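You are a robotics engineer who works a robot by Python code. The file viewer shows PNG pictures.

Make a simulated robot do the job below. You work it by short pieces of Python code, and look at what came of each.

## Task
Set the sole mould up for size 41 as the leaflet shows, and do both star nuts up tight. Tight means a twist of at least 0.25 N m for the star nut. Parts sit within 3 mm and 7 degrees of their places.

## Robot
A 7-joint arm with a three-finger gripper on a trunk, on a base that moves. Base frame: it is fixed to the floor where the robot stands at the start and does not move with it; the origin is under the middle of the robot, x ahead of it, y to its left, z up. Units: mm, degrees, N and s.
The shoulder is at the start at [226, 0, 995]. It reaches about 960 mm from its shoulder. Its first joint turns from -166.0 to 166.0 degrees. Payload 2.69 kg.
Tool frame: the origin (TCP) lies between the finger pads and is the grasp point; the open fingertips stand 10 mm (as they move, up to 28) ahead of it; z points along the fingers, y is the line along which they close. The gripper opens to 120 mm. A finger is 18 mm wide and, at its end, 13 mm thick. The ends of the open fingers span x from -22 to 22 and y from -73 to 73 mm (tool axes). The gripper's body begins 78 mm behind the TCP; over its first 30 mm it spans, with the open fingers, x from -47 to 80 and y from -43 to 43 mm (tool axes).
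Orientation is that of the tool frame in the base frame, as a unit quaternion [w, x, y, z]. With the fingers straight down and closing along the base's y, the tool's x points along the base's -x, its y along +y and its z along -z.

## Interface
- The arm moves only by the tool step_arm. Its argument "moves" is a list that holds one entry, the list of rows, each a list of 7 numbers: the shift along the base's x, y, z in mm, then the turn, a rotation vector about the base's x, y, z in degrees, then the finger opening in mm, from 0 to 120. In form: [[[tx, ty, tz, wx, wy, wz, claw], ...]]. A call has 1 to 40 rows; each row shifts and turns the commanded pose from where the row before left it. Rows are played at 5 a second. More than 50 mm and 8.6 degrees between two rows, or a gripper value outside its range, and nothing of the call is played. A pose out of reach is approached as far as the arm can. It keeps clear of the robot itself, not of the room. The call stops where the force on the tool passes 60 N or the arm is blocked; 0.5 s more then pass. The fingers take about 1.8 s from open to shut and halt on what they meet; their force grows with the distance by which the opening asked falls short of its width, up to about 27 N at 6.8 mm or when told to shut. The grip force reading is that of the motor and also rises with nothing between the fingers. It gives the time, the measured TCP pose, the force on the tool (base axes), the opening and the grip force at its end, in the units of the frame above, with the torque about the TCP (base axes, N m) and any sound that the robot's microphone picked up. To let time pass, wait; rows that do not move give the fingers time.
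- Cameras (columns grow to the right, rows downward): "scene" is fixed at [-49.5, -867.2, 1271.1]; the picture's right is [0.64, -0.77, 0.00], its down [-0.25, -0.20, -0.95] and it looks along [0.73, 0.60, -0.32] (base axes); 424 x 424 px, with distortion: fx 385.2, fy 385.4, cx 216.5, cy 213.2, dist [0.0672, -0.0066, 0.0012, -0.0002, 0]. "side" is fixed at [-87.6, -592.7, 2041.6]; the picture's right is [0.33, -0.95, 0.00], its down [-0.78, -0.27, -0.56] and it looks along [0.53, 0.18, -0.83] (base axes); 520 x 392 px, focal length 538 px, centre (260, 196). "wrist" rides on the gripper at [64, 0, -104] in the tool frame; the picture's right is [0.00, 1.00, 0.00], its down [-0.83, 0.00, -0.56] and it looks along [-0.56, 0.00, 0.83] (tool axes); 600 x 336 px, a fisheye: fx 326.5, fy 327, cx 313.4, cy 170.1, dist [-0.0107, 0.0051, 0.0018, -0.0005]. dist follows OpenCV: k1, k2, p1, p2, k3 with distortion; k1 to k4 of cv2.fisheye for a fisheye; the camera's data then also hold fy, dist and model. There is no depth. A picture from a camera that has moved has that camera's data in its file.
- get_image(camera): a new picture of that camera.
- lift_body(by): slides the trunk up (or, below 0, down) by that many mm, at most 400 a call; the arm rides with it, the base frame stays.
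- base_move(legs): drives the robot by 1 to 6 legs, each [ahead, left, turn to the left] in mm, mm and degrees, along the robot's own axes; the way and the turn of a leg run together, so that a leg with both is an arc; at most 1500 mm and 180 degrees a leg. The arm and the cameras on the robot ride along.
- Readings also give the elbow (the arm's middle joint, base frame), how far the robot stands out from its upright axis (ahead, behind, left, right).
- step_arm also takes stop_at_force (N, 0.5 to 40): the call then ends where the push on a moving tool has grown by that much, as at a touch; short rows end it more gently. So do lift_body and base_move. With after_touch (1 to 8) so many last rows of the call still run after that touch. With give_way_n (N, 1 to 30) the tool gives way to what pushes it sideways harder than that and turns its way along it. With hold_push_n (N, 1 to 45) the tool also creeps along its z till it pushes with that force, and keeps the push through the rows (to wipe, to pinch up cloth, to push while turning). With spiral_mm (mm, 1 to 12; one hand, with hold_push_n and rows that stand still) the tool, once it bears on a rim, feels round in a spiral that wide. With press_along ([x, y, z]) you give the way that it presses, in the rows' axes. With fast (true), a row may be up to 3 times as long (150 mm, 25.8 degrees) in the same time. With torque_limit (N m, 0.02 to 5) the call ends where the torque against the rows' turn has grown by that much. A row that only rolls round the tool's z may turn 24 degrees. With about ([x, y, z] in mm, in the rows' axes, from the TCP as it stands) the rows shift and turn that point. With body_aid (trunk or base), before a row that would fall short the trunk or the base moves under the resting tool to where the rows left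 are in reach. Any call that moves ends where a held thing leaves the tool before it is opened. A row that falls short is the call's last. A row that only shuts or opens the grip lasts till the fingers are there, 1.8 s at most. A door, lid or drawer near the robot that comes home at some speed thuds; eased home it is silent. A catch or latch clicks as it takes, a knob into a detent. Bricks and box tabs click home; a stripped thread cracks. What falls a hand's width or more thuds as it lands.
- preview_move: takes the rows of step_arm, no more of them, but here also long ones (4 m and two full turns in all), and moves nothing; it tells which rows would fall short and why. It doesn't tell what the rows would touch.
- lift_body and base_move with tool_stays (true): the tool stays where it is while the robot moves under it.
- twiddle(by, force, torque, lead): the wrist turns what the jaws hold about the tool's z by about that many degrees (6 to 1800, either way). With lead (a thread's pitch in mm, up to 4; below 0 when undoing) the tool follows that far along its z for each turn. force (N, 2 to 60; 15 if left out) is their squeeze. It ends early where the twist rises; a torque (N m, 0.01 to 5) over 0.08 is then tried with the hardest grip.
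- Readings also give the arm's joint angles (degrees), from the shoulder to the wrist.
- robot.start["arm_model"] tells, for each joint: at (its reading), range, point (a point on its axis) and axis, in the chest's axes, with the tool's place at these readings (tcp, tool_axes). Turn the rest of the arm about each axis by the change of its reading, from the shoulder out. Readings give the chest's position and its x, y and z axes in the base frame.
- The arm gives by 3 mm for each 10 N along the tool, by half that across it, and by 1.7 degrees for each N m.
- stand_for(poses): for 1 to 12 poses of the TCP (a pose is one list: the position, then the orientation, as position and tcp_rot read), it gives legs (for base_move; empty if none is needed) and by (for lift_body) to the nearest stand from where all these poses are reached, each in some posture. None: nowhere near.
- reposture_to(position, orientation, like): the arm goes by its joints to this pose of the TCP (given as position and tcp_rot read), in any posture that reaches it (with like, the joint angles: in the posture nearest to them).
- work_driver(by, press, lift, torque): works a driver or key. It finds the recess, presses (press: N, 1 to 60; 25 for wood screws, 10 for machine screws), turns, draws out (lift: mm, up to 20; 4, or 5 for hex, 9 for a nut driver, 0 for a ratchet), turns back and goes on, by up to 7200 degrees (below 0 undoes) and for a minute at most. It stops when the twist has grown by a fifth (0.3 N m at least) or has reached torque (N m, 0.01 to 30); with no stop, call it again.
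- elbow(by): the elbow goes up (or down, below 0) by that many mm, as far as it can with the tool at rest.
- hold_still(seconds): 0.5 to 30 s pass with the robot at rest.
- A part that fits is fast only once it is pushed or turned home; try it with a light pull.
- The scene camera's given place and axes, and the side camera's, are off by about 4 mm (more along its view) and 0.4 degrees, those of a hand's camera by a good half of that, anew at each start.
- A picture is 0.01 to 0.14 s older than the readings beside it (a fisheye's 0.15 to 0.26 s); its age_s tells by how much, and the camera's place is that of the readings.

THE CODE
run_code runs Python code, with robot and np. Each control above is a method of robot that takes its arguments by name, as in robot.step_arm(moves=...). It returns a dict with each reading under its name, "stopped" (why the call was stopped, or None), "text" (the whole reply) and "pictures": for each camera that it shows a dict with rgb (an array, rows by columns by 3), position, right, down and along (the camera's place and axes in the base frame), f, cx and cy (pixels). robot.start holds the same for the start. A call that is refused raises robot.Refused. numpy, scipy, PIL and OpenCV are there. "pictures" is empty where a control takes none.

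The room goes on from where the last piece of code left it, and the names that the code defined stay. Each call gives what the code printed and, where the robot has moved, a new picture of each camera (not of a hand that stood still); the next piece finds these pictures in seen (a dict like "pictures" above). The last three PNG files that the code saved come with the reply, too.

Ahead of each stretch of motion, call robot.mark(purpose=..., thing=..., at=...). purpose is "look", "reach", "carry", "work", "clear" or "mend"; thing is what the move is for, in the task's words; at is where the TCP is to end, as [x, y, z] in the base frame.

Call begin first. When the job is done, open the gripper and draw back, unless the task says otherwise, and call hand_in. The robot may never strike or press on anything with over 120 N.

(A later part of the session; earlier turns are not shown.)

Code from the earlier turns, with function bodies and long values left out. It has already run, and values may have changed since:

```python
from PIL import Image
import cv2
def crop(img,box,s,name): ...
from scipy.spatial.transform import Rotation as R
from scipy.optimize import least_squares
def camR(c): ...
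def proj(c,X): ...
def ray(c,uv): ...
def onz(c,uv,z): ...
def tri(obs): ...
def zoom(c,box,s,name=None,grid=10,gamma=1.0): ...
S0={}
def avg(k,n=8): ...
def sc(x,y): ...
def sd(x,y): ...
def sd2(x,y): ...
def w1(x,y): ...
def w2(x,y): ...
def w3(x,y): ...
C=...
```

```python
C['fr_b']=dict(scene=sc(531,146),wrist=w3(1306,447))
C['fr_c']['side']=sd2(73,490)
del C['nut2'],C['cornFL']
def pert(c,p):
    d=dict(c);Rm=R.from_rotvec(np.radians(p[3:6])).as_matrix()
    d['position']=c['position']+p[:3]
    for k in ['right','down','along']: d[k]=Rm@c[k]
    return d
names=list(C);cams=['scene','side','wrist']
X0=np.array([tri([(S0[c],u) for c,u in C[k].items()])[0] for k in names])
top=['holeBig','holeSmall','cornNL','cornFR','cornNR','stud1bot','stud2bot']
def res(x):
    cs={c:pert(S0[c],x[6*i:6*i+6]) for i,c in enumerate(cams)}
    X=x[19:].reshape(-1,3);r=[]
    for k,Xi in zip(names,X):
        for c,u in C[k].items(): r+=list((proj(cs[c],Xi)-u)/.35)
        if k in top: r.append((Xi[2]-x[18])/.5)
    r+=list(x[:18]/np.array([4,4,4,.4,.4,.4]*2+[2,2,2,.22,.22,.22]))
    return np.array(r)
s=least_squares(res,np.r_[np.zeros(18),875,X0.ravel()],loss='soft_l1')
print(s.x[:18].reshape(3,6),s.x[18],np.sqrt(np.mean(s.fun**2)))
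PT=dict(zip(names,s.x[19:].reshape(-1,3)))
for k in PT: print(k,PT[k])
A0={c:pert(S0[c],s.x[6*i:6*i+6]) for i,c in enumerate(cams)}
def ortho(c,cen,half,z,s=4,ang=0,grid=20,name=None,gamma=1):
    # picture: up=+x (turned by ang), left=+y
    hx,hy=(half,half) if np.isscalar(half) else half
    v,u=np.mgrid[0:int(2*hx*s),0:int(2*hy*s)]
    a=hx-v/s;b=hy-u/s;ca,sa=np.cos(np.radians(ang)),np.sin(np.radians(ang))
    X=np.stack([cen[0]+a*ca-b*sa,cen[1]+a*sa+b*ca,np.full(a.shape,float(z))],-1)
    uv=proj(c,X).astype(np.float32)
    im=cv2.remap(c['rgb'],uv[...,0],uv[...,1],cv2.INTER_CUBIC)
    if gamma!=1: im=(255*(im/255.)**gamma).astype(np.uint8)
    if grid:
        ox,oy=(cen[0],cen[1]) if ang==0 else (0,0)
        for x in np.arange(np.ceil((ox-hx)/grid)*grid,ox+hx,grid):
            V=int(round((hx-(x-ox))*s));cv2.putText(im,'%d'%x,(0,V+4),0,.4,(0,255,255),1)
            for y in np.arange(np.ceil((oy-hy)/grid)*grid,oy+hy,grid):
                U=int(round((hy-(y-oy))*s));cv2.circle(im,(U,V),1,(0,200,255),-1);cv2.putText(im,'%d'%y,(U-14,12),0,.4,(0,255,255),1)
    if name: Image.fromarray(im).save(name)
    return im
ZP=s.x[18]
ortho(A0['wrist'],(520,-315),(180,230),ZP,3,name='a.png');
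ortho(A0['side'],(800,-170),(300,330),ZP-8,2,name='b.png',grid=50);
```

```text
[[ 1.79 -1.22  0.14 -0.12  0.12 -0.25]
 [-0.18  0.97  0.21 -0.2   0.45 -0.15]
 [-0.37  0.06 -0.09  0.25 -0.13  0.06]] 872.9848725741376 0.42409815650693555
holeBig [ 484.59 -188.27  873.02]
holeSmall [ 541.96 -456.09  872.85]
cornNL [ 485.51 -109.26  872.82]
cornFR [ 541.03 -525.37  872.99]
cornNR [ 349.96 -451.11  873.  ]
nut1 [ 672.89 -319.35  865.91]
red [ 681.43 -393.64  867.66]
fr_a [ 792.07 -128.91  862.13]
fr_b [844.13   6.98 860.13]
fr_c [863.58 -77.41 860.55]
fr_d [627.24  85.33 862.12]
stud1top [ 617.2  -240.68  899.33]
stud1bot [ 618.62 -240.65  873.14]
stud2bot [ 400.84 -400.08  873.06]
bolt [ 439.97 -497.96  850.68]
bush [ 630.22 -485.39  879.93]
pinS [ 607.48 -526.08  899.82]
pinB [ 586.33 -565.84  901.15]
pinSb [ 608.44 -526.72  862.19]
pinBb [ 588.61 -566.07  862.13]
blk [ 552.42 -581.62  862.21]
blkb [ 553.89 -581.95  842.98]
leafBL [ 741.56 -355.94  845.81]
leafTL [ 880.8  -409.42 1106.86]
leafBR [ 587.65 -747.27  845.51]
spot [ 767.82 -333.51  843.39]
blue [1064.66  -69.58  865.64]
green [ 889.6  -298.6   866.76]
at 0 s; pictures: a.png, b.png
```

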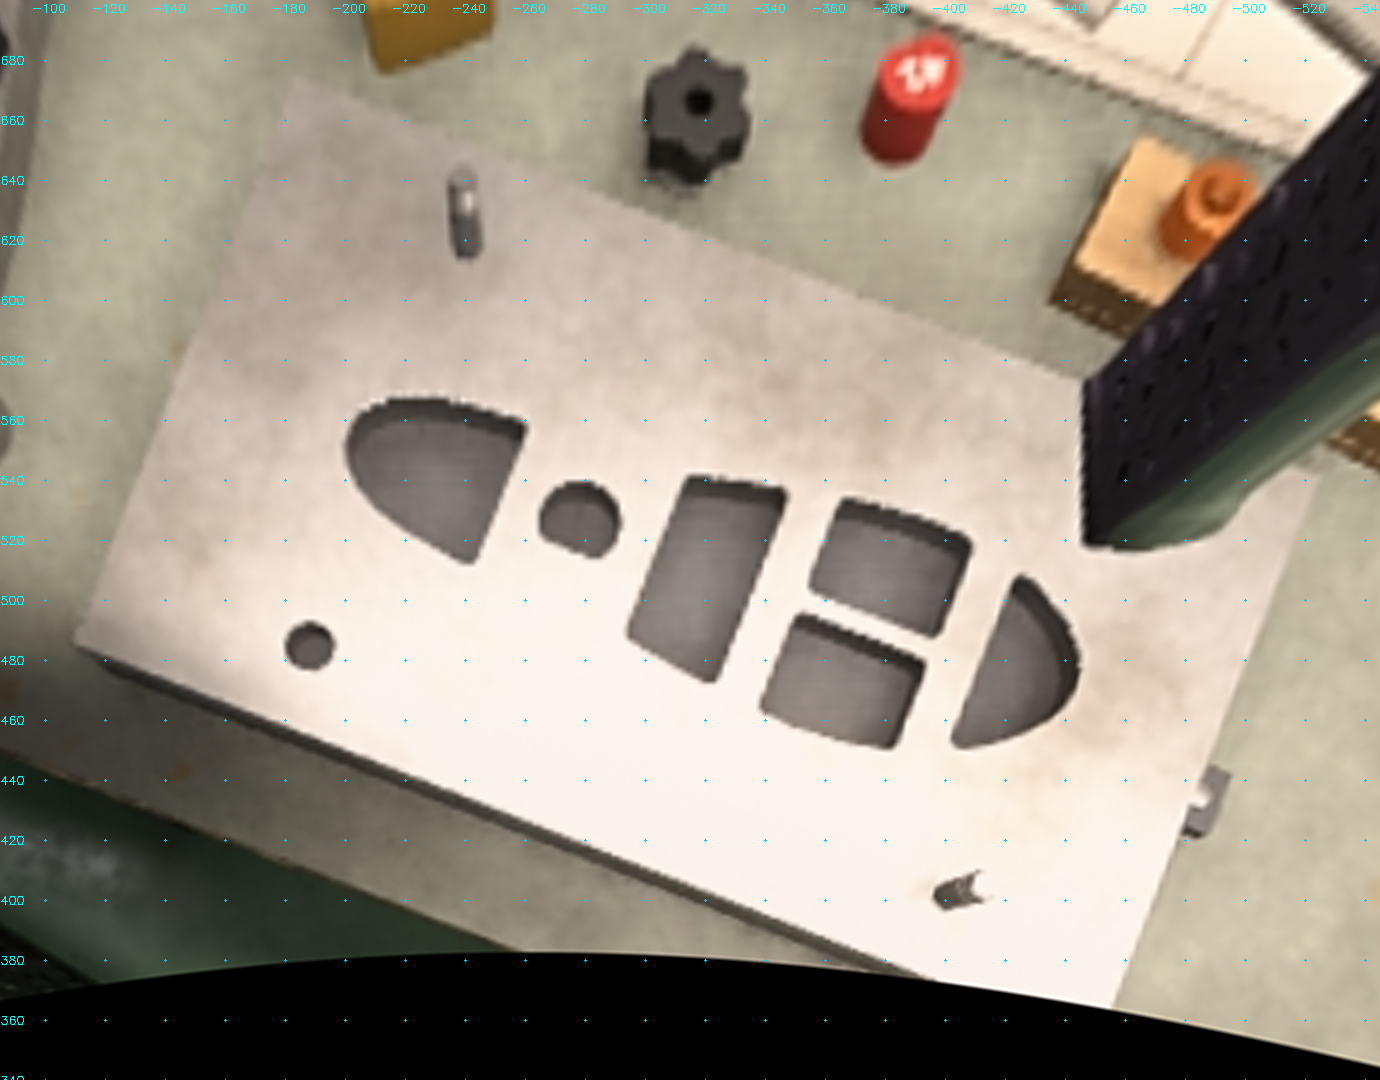

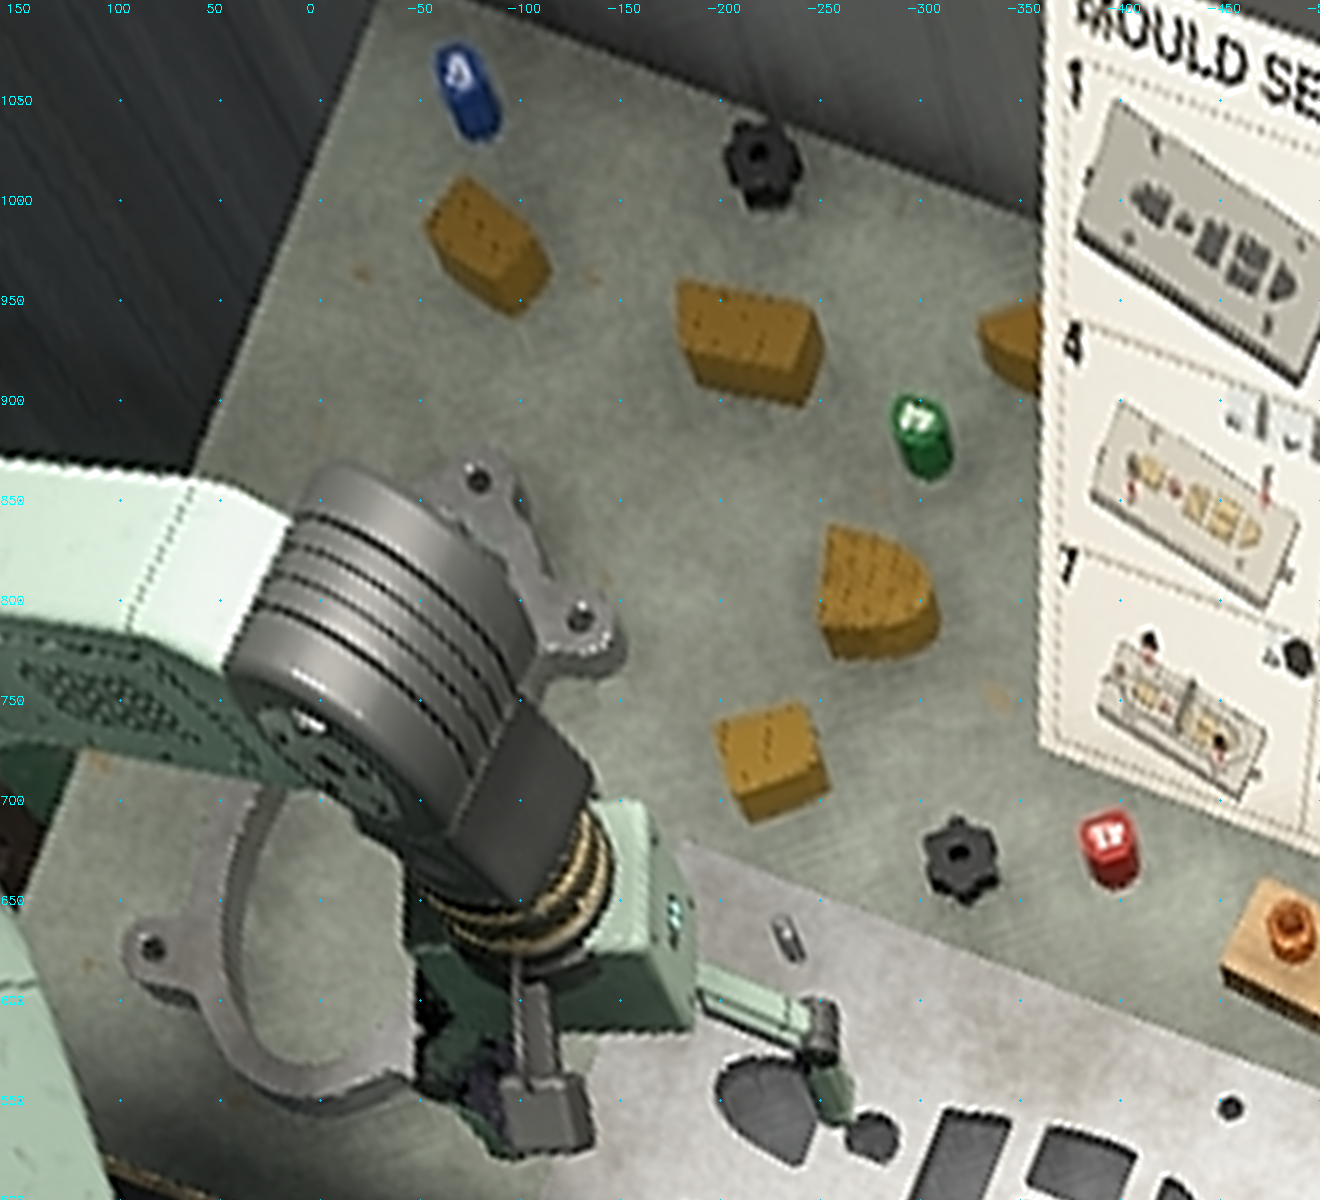

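```python
zoom(A0['side'],(0,0,330,392),3.2,'a.png',grid=20,gamma=.55)
zoom(A0['scene'],(0,0,300,424),3.2,'b.png',grid=20,gamma=.55)
def planeview(c,O,ex,ey,w,h,s):
    v,u=np.mgrid[0:int(h*s),0:int(w*s)]
    X=O+(u/s)[...,None]*ex+(v/s)[...,None]*ey
    uv=proj(c,X).astype(np.float32)
    return cv2.remap(c['rgb'],uv[...,0],uv[...,1],cv2.INTER_CUBIC)
Lx=PT['leafBR']-PT['leafBL'];Lx/=np.linalg.norm(Lx);Ly=PT['leafBL']-PT['leafTL'];Ly/=np.linalg.norm(Ly)
Image.fromarray(planeview(A0['scene'],PT['leafTL'],Lx,Ly,425,302,3.4)).save('c.png')
```

```text
at 0 s; pictures: a.png, b.png, c.png
```

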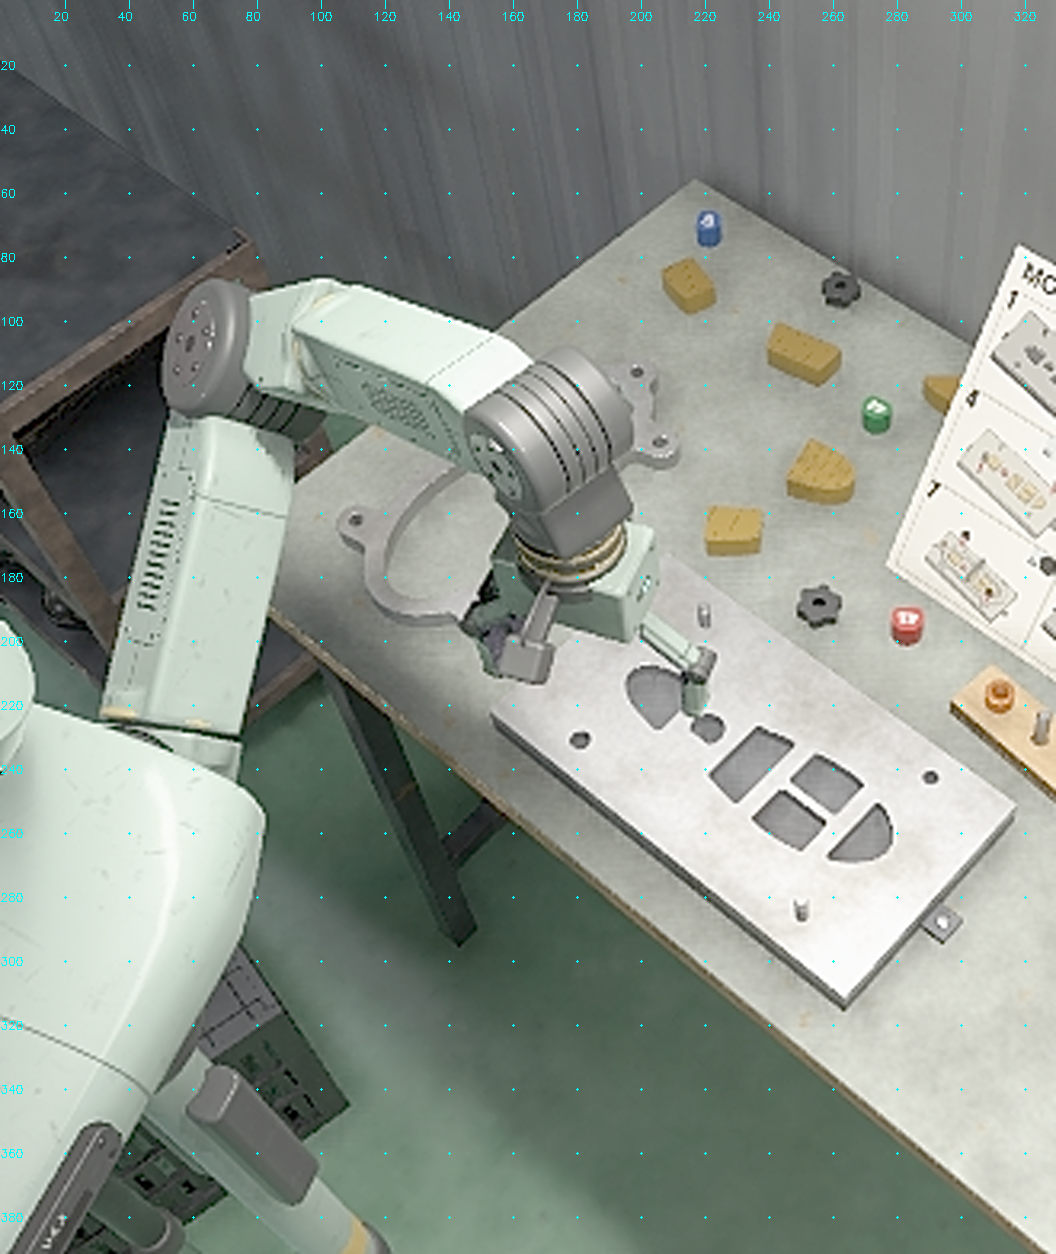

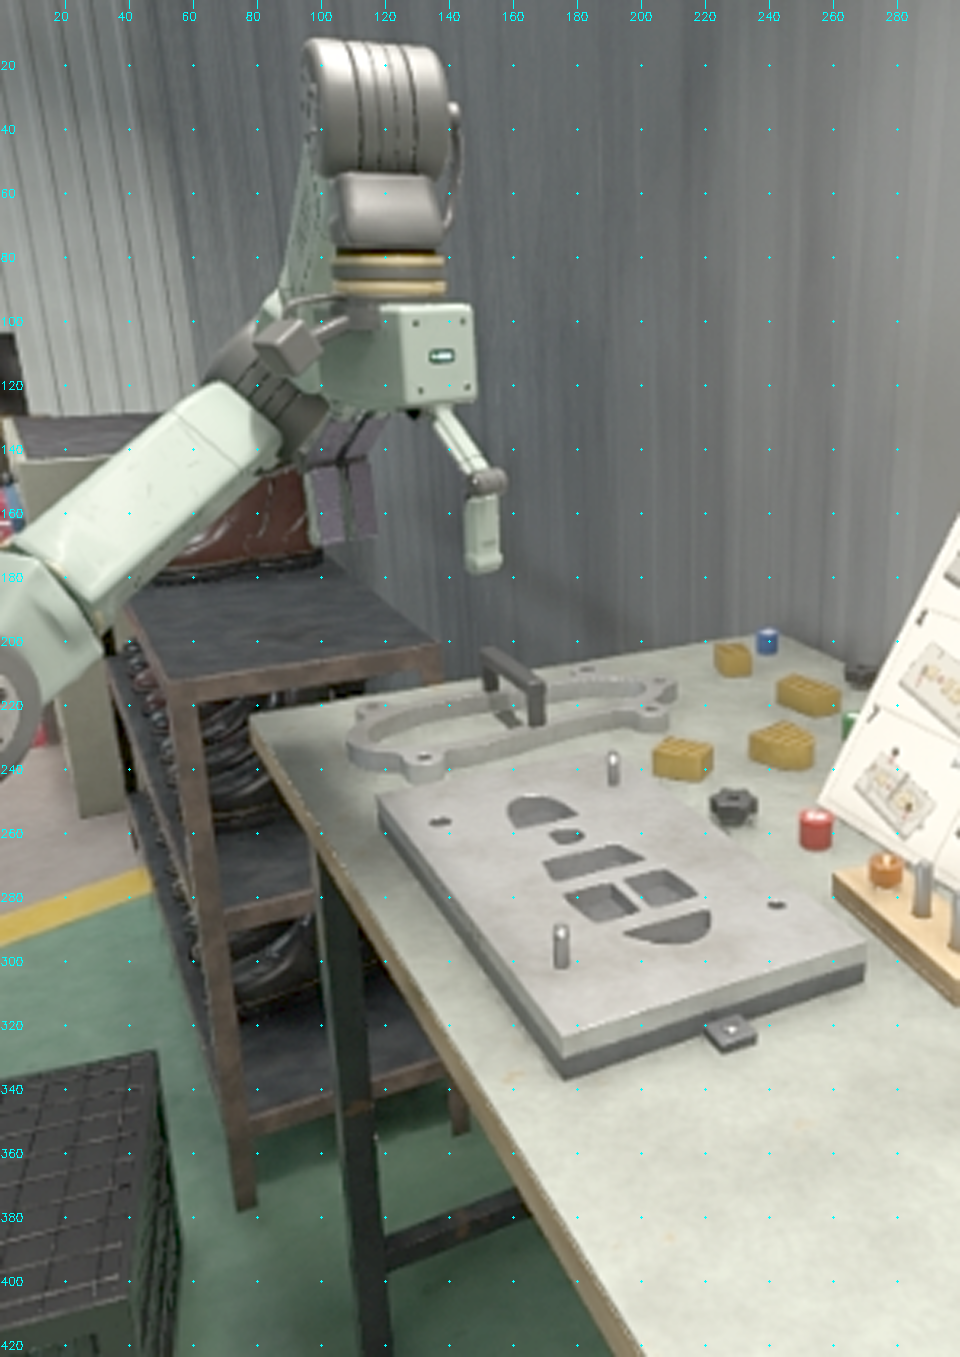

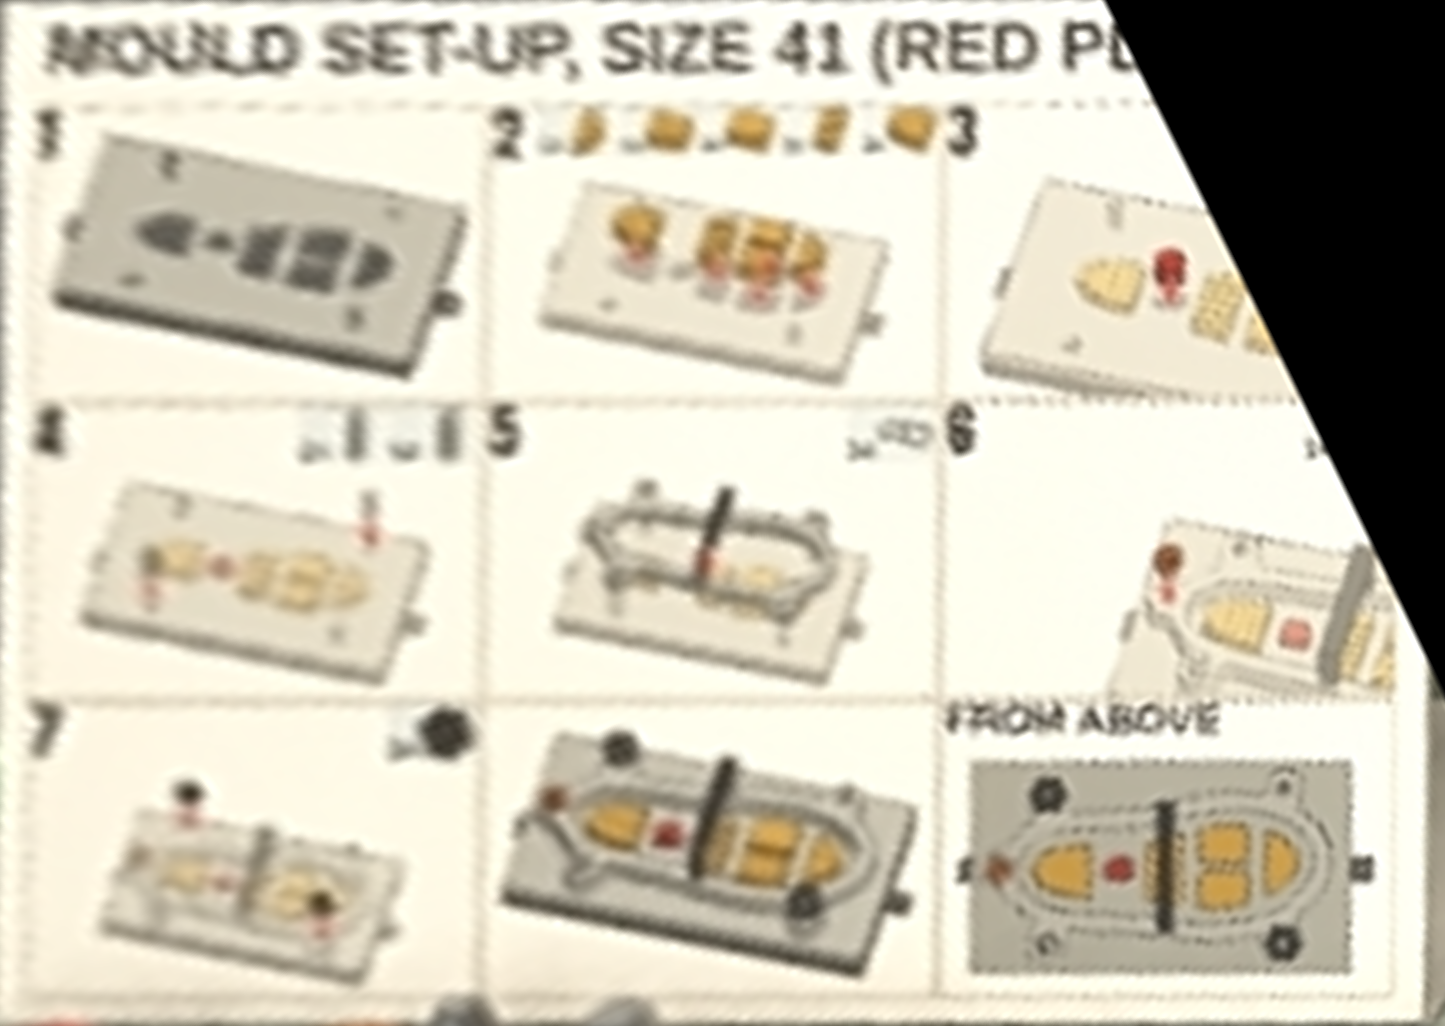

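```python
f=lambda x,y:np.array([x/3.2-.5,y/3.2-.5])
for nm,uv,z in [('edge1',f(280,610),843),('edge2',f(1050,1230),843),('leg',f(460,946),0),('crate',f(349,1105),0),('farcorner',f(696,180),843),('thing',f(365,1235),0)]:
    print(nm,onz(A0['side'],uv,z))
print('shelf',tri([(A0['side'],f(247,232)),(A0['scene'],f(440,645))]),onz(A0['scene'],f(246,1210),0))
def Rpsi(psi): return R.from_euler('z',psi,degrees=True)*R.from_matrix(np.diag([-1.,1,-1]))
def quat(r): q=r.as_quat();return [float(q[3]),float(q[0]),float(q[1]),float(q[2])]
def rot(q): return R.from_quat([q[1],q[2],q[3],q[0]])
AM=robot.start['arm_model']
def fk(q,full=False):
    T=np.eye(4);pts=[]
    for i in range(7):
        p=np.array(AM['point'][i]);pts.append((T@np.r_[p,1])[:3])
        Rm=R.from_rotvec(np.radians(q[i]-AM['at'][i])*np.array(AM['axis'][i])).as_matrix()
        M=np.eye(4);M[:3,:3]=Rm;M[:3,3]=p-Rm@p;T=T@M
    tcp=(T@np.r_[AM['tcp'],1])[:3];Rt=T[:3,:3]@np.array(AM['tool_axes']).T
    return (tcp,Rt,np.array(pts)) if full else (tcp,Rt)
poses=[[1025,-220,875,0],[985,-78,875,40],[935,-355,875,0],[586,-566,910,0],[401,-400,915,0],[485,-188,920,0],[485,-188,960,0],[540,-230,960,158],[1025,-220,950,0]]
r=robot.stand_for(poses=[p[:3]+quat(Rpsi(p[3])) for p in poses]);print(r['text'])
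ortho(A0['wrist'],(513,-317),(110,190),ZP,4,ang=-21.6,name='a.png',grid=10);
ortho(A0['side'],(513,-317),(110,190),ZP,4,ang=-21.6,name='b.png',grid=10);
```

```text
edge1 [533.39 112.22 843.  ]
edge2 [ 250.98 -631.89  843.  ]
leg [586.58 137.96   0.  ]
crate [357.85 174.68  -0.  ]
farcorner [1136.6   -26.56  843.  ]
thing [227.65  85.58  -0.  ]
shelf (array([981.2 , 419.82, 774.24]), [array([-0.,  0.]), array([ 0., -0.])]) [662.9  524.57   0.  ]
legs: None
by: None
at 0 s; pictures: scene, wrist, side, a.png, b.png
```

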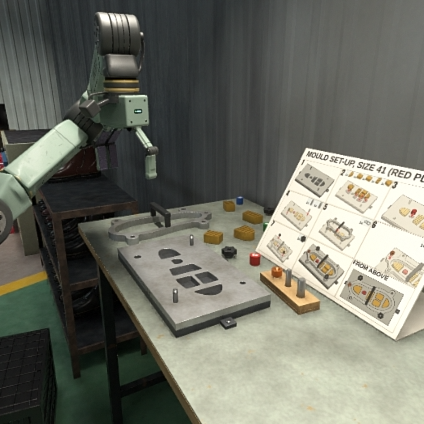

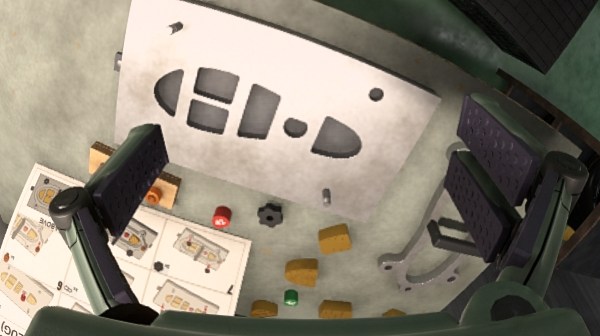

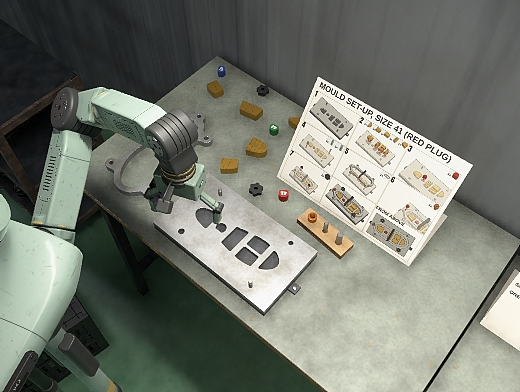

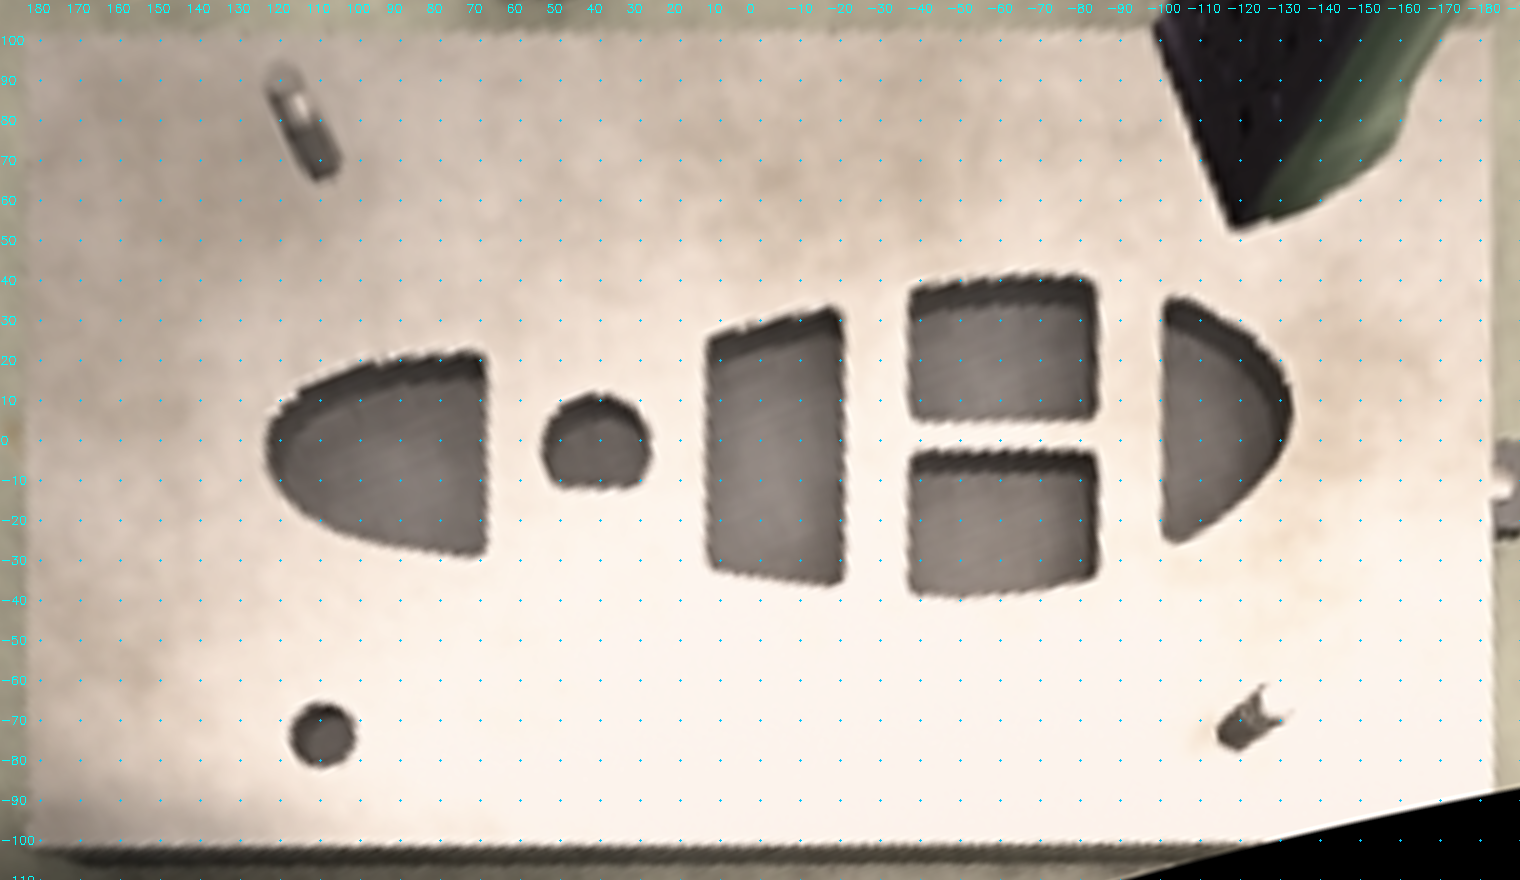

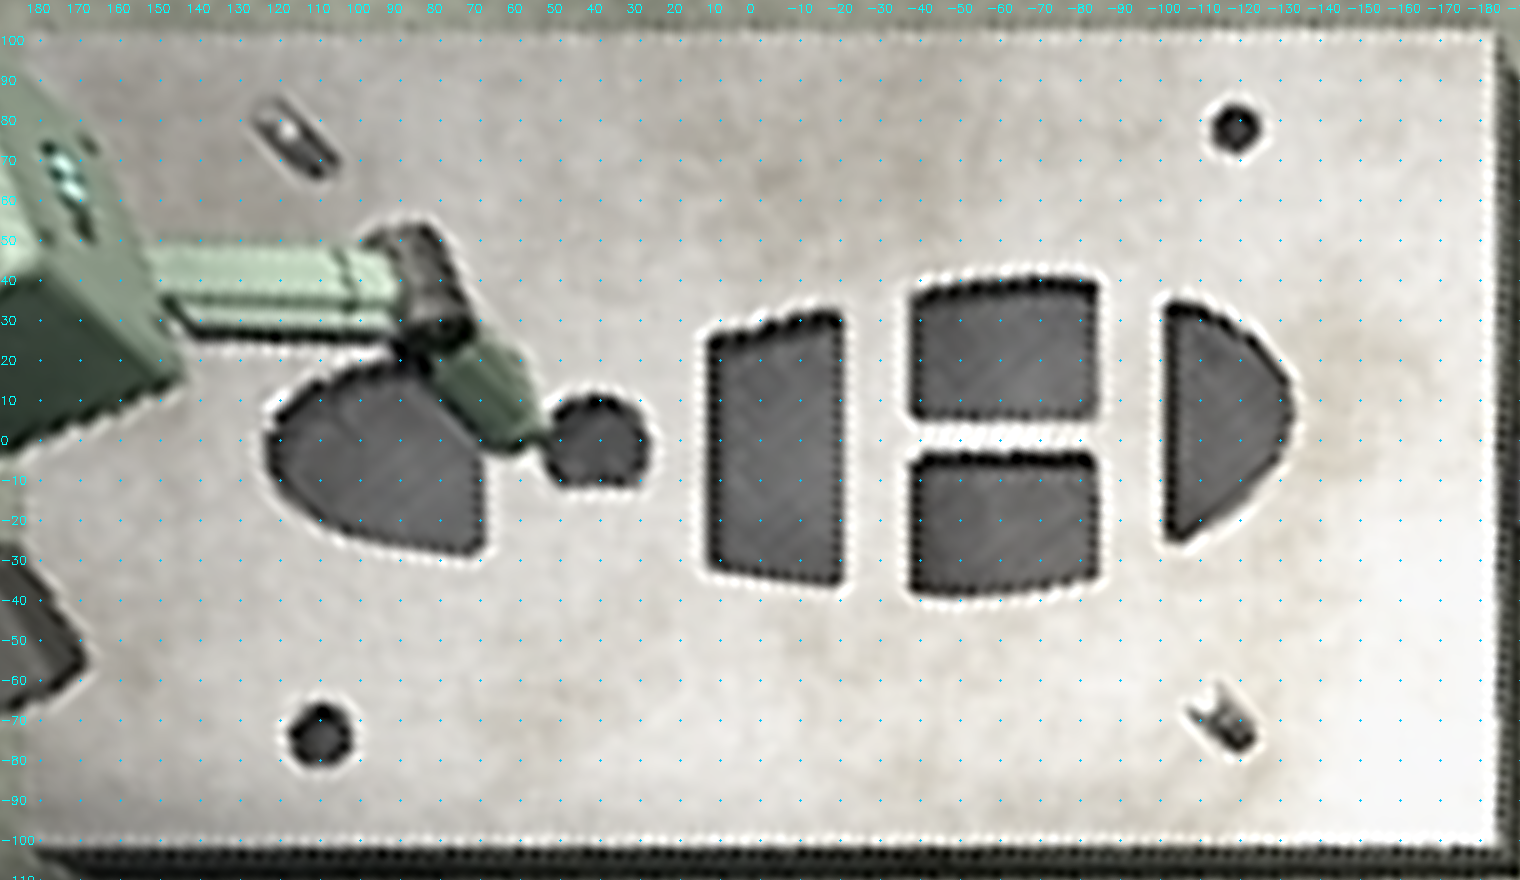

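```python
def sf(ps): 
    r=robot.stand_for(poses=[list(p[:3])+quat(Rpsi(p[3])) for p in ps]);print(ps,r['text'].replace('\n',' '))
sf([[1025,-220,875,0]])
sf([[1025,-220,930,0]])
sf([[985,-78,875,40]])
sf([[935,-355,875,0]])
sf([[985,-78,920,40],[935,-355,920,0],[938,-212,920,79]])
sf([[985,-78,920,40],[935,-355,920,0],[540,-230,930,158],[475,-420,930,-21],[475,-370,930,-21]])
sf([[1025,-220,910,0],[540,-230,930,158],[475,-420,930,-21],[475,-370,930,-21]])
sf([[1025,-220,910,0],[540,-230,930,158],[401,-400,930,-21]])
sf([[1025,-220,910,0],[485,-188,930,0]])
lo=np.array([a for a,b in AM['range']]);hi=np.array([b for a,b in AM['range']])
def ik(p,Rt,q0,chest,head=0):
    Rc=R.from_euler('z',head,degrees=True).as_matrix()
    pl=Rc.T@(np.array(p)-chest);Rl=Rc.T@Rt
    def r_(q):
        t,Rq=fk(q);return np.r_[t-pl,R.from_matrix(Rq@Rl.T).as_rotvec()*300,(q-q0)*.005]
    s=least_squares(r_,np.clip(q0,lo+.1,hi-.1),bounds=(lo,hi));return s.x,np.linalg.norm(s.fun[:6])
q0=np.array(AM['at'])
for base in [(130,-30),(140,0),(120,-60)]:
  print(base)
  for p in poses:
    q,e=ik(p[:3],Rpsi(p[3]).as_matrix(),np.array([-10,105,70,90,30,100,60.]),np.array([126.4+base[0],base[1],1030]));print(p,q.round(),round(e,1))
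```

```text
[[1025, -220, 875, 0]] legs: [[225.0, -150.0, 0.0]] by: 0.0
[[1025, -220, 930, 0]] legs: [[225.0, -150.0, 0.0]] by: 0.0
[[985, -78, 875, 40]] legs: [[225.0, -150.0, 0.0]] by: 0.0
[[935, -355, 875, 0]] legs: [[225.0, -150.0, 0.0]] by: 0.0
[[985, -78, 920, 40], [935, -355, 920, 0], [938, -212, 920, 79]] legs: [[225.0, -150.0, 0.0]] by: 0.0
[[985, -78, 920, 40], [935, -355, 920, 0], [540, -230, 930, 158], [475, -420, 930, -21], [475, -370, 930, -21]] legs: [[225.0, -150.0, 0.0]] by: -100.0
[[1025, -220, 910, 0], [540, -230, 930, 158], [475, -420, 930, -21], [475, -370, 930, -21]] legs: [[225.0, -150.0, 0.0]] by: -100.0
[[1025, -220, 910, 0], [540, -230, 930, 158], [401, -400, 930, -21]] legs: [[225.0, -150.0, 0.0]] by: -100.0
[[1025, -220, 910, 0], [485, -188, 930, 0]] legs: [[225.0, -300.0, 0.0], [0.0, 0.0, -30.0]] by: 0.0
(130, -30)
[1025, -220, 875, 0] [ -4. 101. 102.  41.  74.  91. 145.] 0.0
[985, -78, 875, 40] [-30. 105.  99.  68.  73.  88. 103.] 0.0
[935, -355, 875, 0] [  1. 103.  99.  56.  74.  90. 124.] 0.0
[586, -566, 910, 0] [ 26. 108.  94.  81.  72.  89.  74.] 0.0
[401, -400, 915, 0] [ 15. 116.  82. 126.  65.  81.  39.] 0.0
[485, -188, 920, 0] [-39. 124.  64. 147.  48.  76.  70.] 27.4
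[485, -188, 960, 0] [-45. 124.  54. 147.  43.  79.  72.] 8.3
[540, -230, 960, 158] [-38. 124.  65. 139.  50.  79. -83.] 0.0
[1025, -220, 950, 0] [  0. 106. 101.  31.  72.  98. 149.] 0.0
(140, 0)
[1025, -220, 875, 0] [ -2. 101. 102.  41.  74.  91. 142.] 0.0
[985, -78, 875, 40] [-28. 105.  98.  70.  73.  87.  99.] 0.0
[935, -355, 875, 0] [  6. 103. 100.  53.  74.  90. 122.] 0.0
[586, -566, 910, 0] [ 31. 107.  95.  74.  72.  90.  76.] 0.0
[401, -400, 915, 0] [ 21. 115.  84. 120.  65.  82.  39.] 0.0
[485, -188, 920, 0] [-31. 124.  66. 147.  51.  74.  63.] 14.0
[485, -188, 960, 0] [-23. 106.  56. 146.  53.  94.  51.] 0.0
[540, -230, 960, 158] [-30. 124.  68. 137.  51.  79. -88.] 0.0
[1025, -220, 950, 0] [  2. 106. 101.  32.  72.  98. 146.] 0.0
(120, -60)
[1025, -220, 875, 0] [ -6. 101. 102.  39.  74.  91. 148.] 0.0
[985, -78, 875, 40] [-31. 104.  99.  65.  73.  88. 107.] 0.0
[935, -355, 875, 0] [ -2. 103.  99.  58.  74.  89. 125.] 0.0
[586, -566, 910, 0] [ 20. 108.  92.  87.  71.  89.  74.] 0.0
[401, -400, 915, 0] [ 10. 116.  79. 131.  64.  81.  39.] 0.0
[485, -188, 920, 0] [-48. 124.  63. 147.  46.  77.  79.] 38.3
[485, -188, 960, 0] [-54. 124.  52. 147.  40.  80.  81.] 18.3
[540, -230, 960, 158] [-46. 124.  63. 141.  49.  78. -77.] 0.0
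[1025, -220, 950, 0] [ -1. 106. 102.  29.  72.  98. 152.] 0.0
at 0 s; pictures: scene, wrist, side
```

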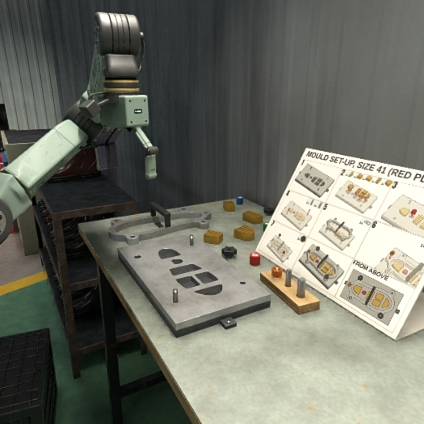

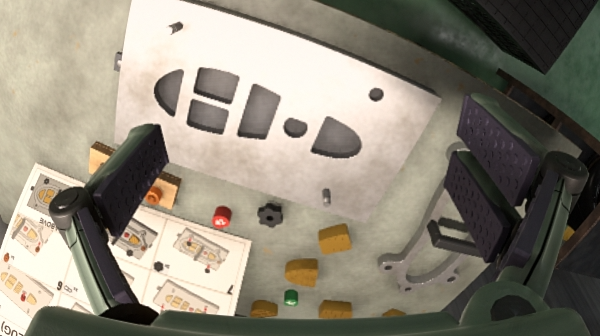

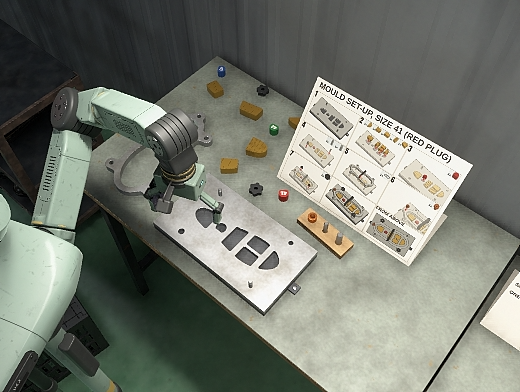

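```python
zoom(A0['side'],(0,180,170,392),6,'a.png',grid=20,gamma=.6)
zoom(A0['wrist'],(400,0,600,130),6,'b.png',grid=20,gamma=.45)
for uv in [f(349,1105),f(300,1140),f(228,1190),f(185,1222)]: print(onz(A0['side'],uv,0))
print(tri([(A0['scene'],f(157,1052)),(A0['scene'],f(157,1052.01))]) if 0 else '', onz(A0['wrist'],[545,73],0), onz(A0['scene'],f(182,1245),0))
```

```text
[357.85 174.68  -0.  ]
[301.19 209.86  -0.  ]
[221.67 260.97   0.  ]
[173.25 289.47   0.  ]
 [641.88 794.64   0.  ] [574.88 534.51   0.  ]
at 0 s; pictures: a.png, b.png
```

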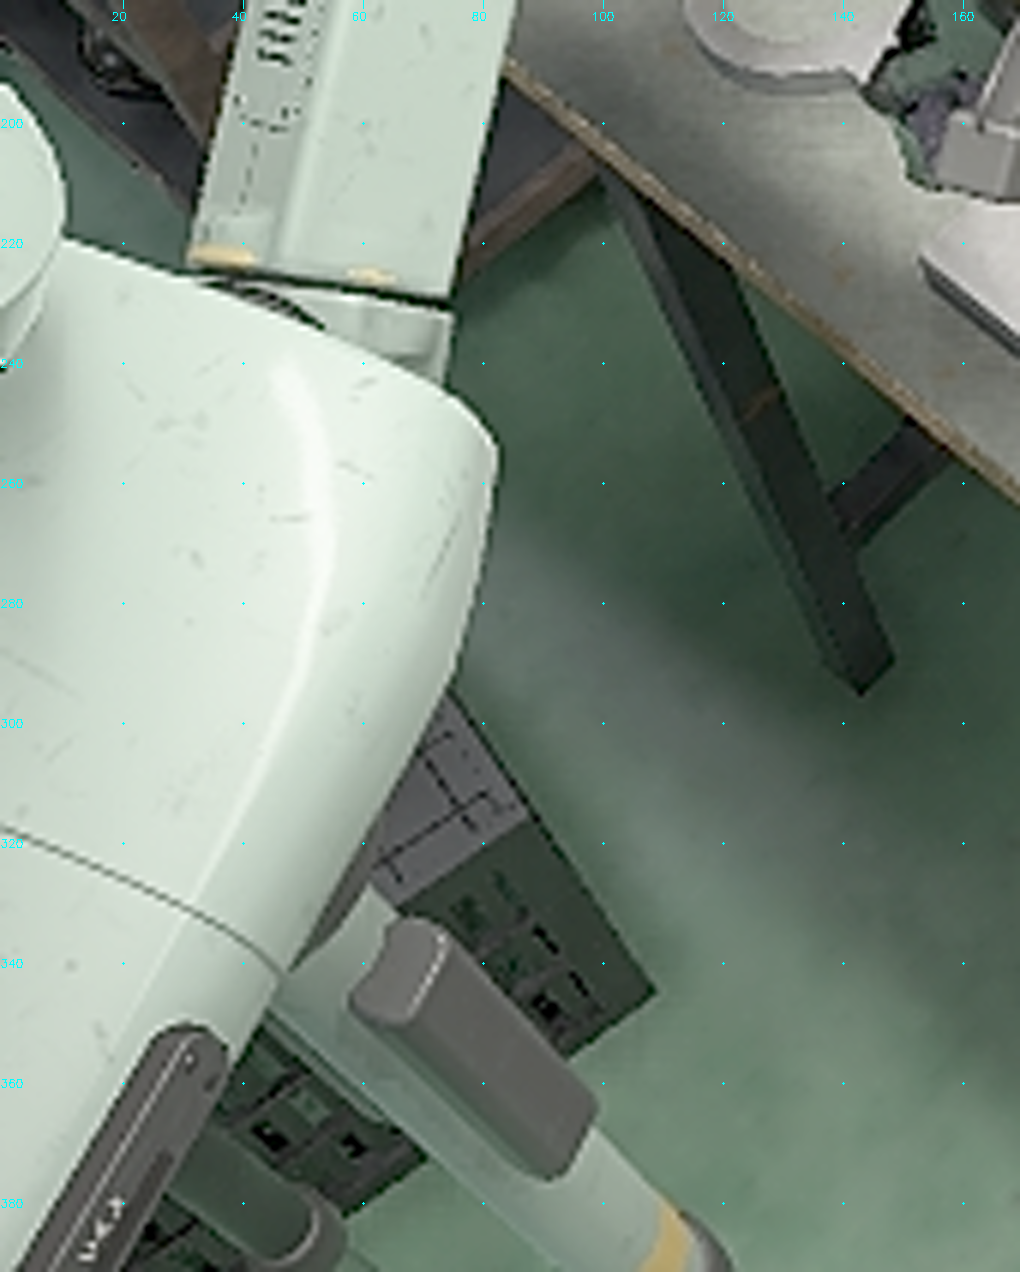

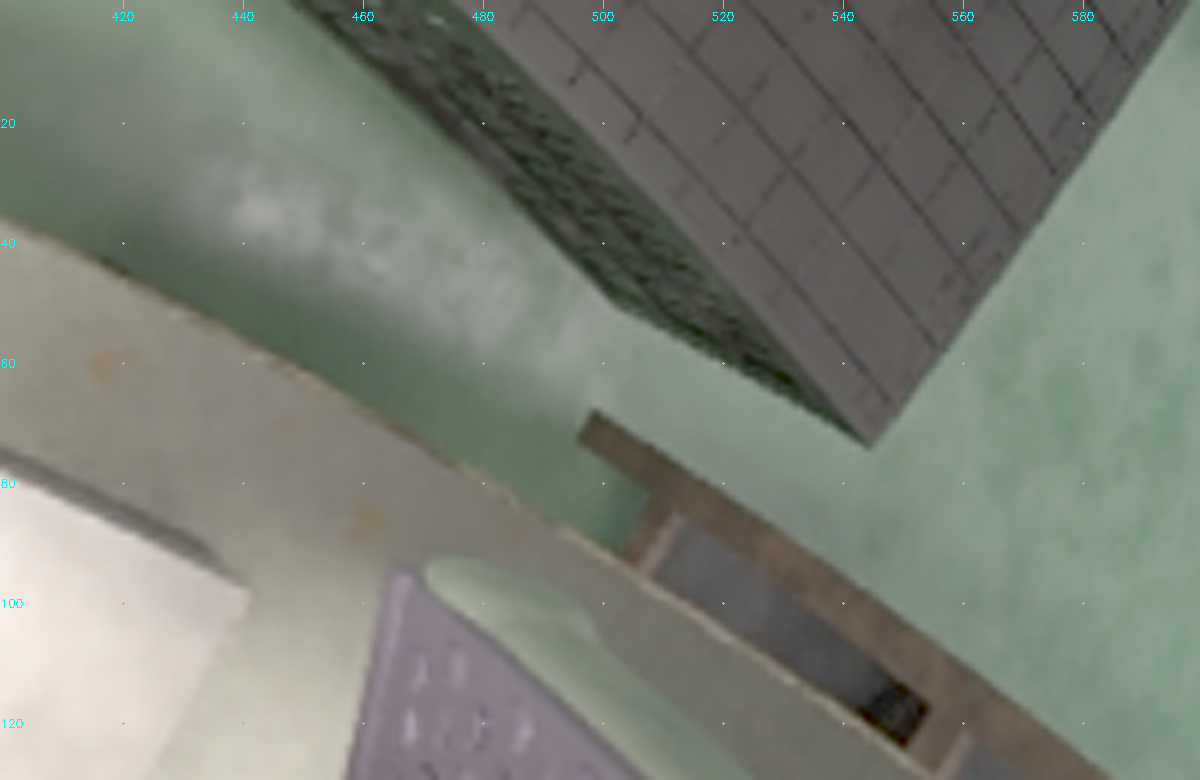

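```python
p0=np.array(robot.start['position'])
job=[('foreA',728,-220,875,10),('foreB',985,-78,875,40),('foreBh',985,-78,950,40),('toe',935,-355,875,90),('heelP',545,-230,900,158),('foreP',472,-367,900,158),('pinB',586,-566,900,90),('hbh',485,-188,960,60),('hb',485,-188,915,60),('hb0',485,-188,915,-20),('bush',572,-168,925,0),('stud2',401,-400,920,0),('n2h',1025,-220,940,30),('n2',1025,-220,878,30)]
def test(base,head,dz,job=job):
    Rz=R.from_euler('z',-head,degrees=True);rows=[];pp=p0;ps=0
    for j in job:
        p=Rz.apply(np.array(j[1:4])-[base[0],base[1],dz]);psi=j[4]-head
        rows.append(list(p-pp)+[0,0,psi-ps,60]);pp=p;ps=psi
    r=robot.preview_move(moves=[rows]);print(base,head,dz,r['text'],'\n')
test((133,-87),20,0)
test((133,-87),20,-40)
test((150,-100),28,0)
test((160,-105),33,0)
```

```text
(133, -87) 20 0 would fall short: row 13 (row 13: the arm is stretched; short by 12.0 mm and 1.0 degrees; another posture of the arm reaches the last pose; with body_aid the robot looks for a place from which the rows are in reach) 

(133, -87) 20 -40 would fall short: row 13, 14 (row 13: the arm is stretched; short by 27.0 mm and 1.0 degrees; no clear posture reaches the last pose from here; it does with the base 100.0 mm ahead and 0.0 to the left; it does with the tool turned by [-9.0, -12.0, 0.0] degrees about the base axes; with body_aid the robot looks for a place from which the rows are in reach) 

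(150, -100) 28 0 would fall short: row 13, 14 (row 13: the arm is stretched; short by 13.0 mm and 1.0 degrees; another posture of the arm reaches the last pose; with body_aid the robot looks for a place from which the rows are in reach) 

(160, -105) 33 0 would fall short: row 13, 14 (row 13: the arm is stretched; short by 19.0 mm and 1.0 degrees; no clear posture reaches the last pose from here; it does with the base 100.0 mm ahead and 0.0 to the left; it does with the tool turned by [-11.0, -10.0, 0.0] degrees about the base axes; with body_aid the robot looks for a place from which the rows are in reach)
at 0 s; pictures: scene, wrist, side
```

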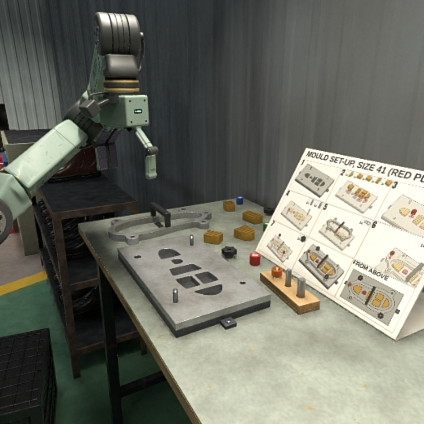

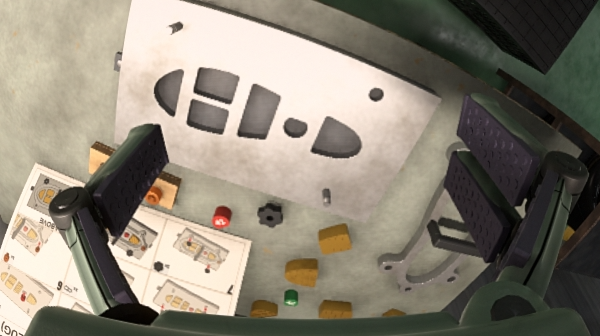

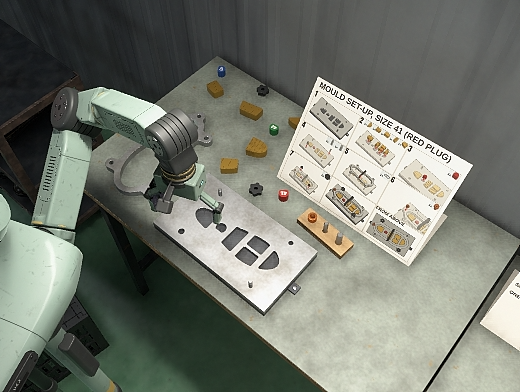

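```python
for b,h in [((160,-102),20),((170,-108),22),((175,-112),25),((185,-118),28),((165,-105),15),((190,-120),24)]:
    print('shoulder',np.array(b)+226*np.array([np.cos(np.radians(h)),np.sin(np.radians(h))]));test(b,h,0)
```

```text
shoulder [372.37 -24.7 ]
(160, -102) 20 0 would fall short: row 9, 10, 11 (row 9: joint 4 at its end (1 is at the shoulder); short by 35.0 mm and 0.0 degrees; another posture of the arm reaches the last pose; with body_aid the robot looks for a place from which the rows are in reach) 

shoulder [379.54 -23.34]
(170, -108) 22 0 would fall short: row 9, 10, 11 (row 9: joint 4 at its end (1 is at the shoulder); short by 37.0 mm and 0.0 degrees; another posture of the arm reaches the last pose; with body_aid the robot looks for a place from which the rows are in reach) 

shoulder [379.83 -16.49]
(175, -112) 25 0 would fall short: row 8, 9, 10, 11 (row 8: the arm would meet the robot's body; short by 34.0 mm and 3.0 degrees; another posture of the arm reaches the last pose; with body_aid the robot looks for a place from which the rows are in reach) 

shoulder [384.55 -11.9 ]
(185, -118) 28 0 would fall short: row 8, 9, 10, 11 (row 8: the arm would meet the robot's body; short by 40.0 mm and 3.0 degrees; another posture of the arm reaches the last pose; with body_aid the robot looks for a place from which the rows are in reach) 

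shoulder [383.3  -46.51]
(165, -105) 15 0 would fall short: row 8, 9, 10, 11 (row 8: joint 4 at its end (1 is at the shoulder); short by 14.0 mm and 1.0 degrees; another posture of the arm reaches the last pose; with body_aid the robot looks for a place from which the rows are in reach) 

shoulder [396.46 -28.08]
(190, -120) 24 0 would fall short: row 8, 9, 10, 11 (row 8: the arm would meet the robot's body; short by 57.0 mm and 5.0 degrees; another posture of the arm reaches the last pose; with body_aid the robot looks for a place from which the rows are in reach)
at 0 s; pictures: scene, wrist, side
```

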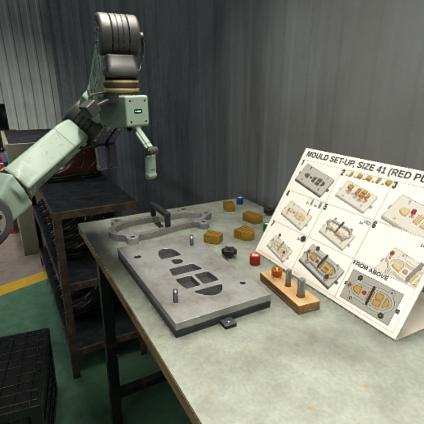

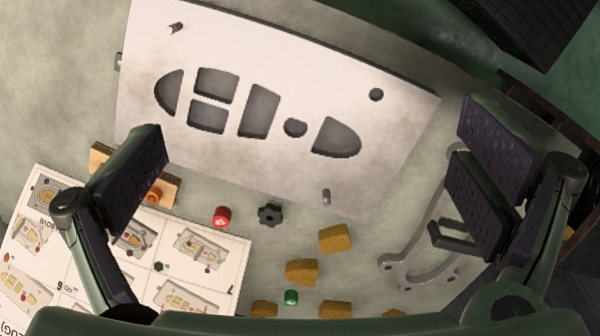

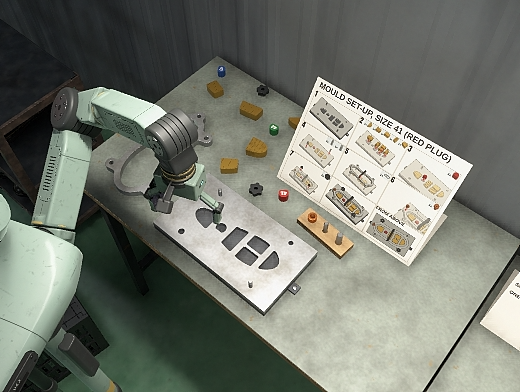

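```python
VIEWS=[dict(name='start',cam=S0['wrist'],p=np.array(robot.start['position']),R=rot(robot.start['tcp_rot']),gap=119.8)]
robot.mark(purpose='reach',thing='tread inserts',at=[614,-190,1106])
r=robot.base_move(legs=[[113,-104,19]]);print(r['text']);last=r
def snap(name,n=8):
    c=avg('wrist',n);v=dict(name=name,cam=c,p=np.array(last['position']),R=rot(last['tcp_rot']),gap=last['finger_gap']);VIEWS.append(v)
    Ri=v['R'].inv();print(name,len(VIEWS)-1,'cam in tool',Ri.apply(c['position']-v['p']),np.round(Ri.apply(camR(c)),4).tolist());return v
v=snap('B0',12)
zoom(v['cam'],(0,0,600,336),2.5,'a.png',grid=20)
```

```text
t: 1.7
position: [616.7, -184.1, 1106.5]
tcp_rot: [0.0, -0.168, 0.986, 0.0]
contact_force: [-0.2, 0.3, -0.3]
wrist_torque: [-0.01, 0.02, -0.01]
finger_gap: 119.8
finger_force: 0.1
joint angles: [-11.7, 115.4, 49.3, 108.9, 49.0, 114.7, 63.9]
elbow: [621.5, 133.8, 1171.8]
trunk travel left (down, up): [-572.0, 41.0]
robot x, y, heading: [131.3, -81.0, 19.8]
stands out: [617.0, 306.0, 306.0, 340.0]
chest position: [247.3, -39.6, 995.0]
chest axes: [[0.9427, 0.3336, -0.0002], [-0.3336, 0.9427, 0.0001], [0.0002, 0.0, 1.0]]
B0 1 cam in tool [  65.37    0.37 -103.8 ] [[0.0073, 0.9999, 0.0012], [-0.8316, 0.0068, -0.5554], [-0.5553, 0.003, 0.8316]]
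at 2 s; pictures: scene, wrist, side, a.png
```

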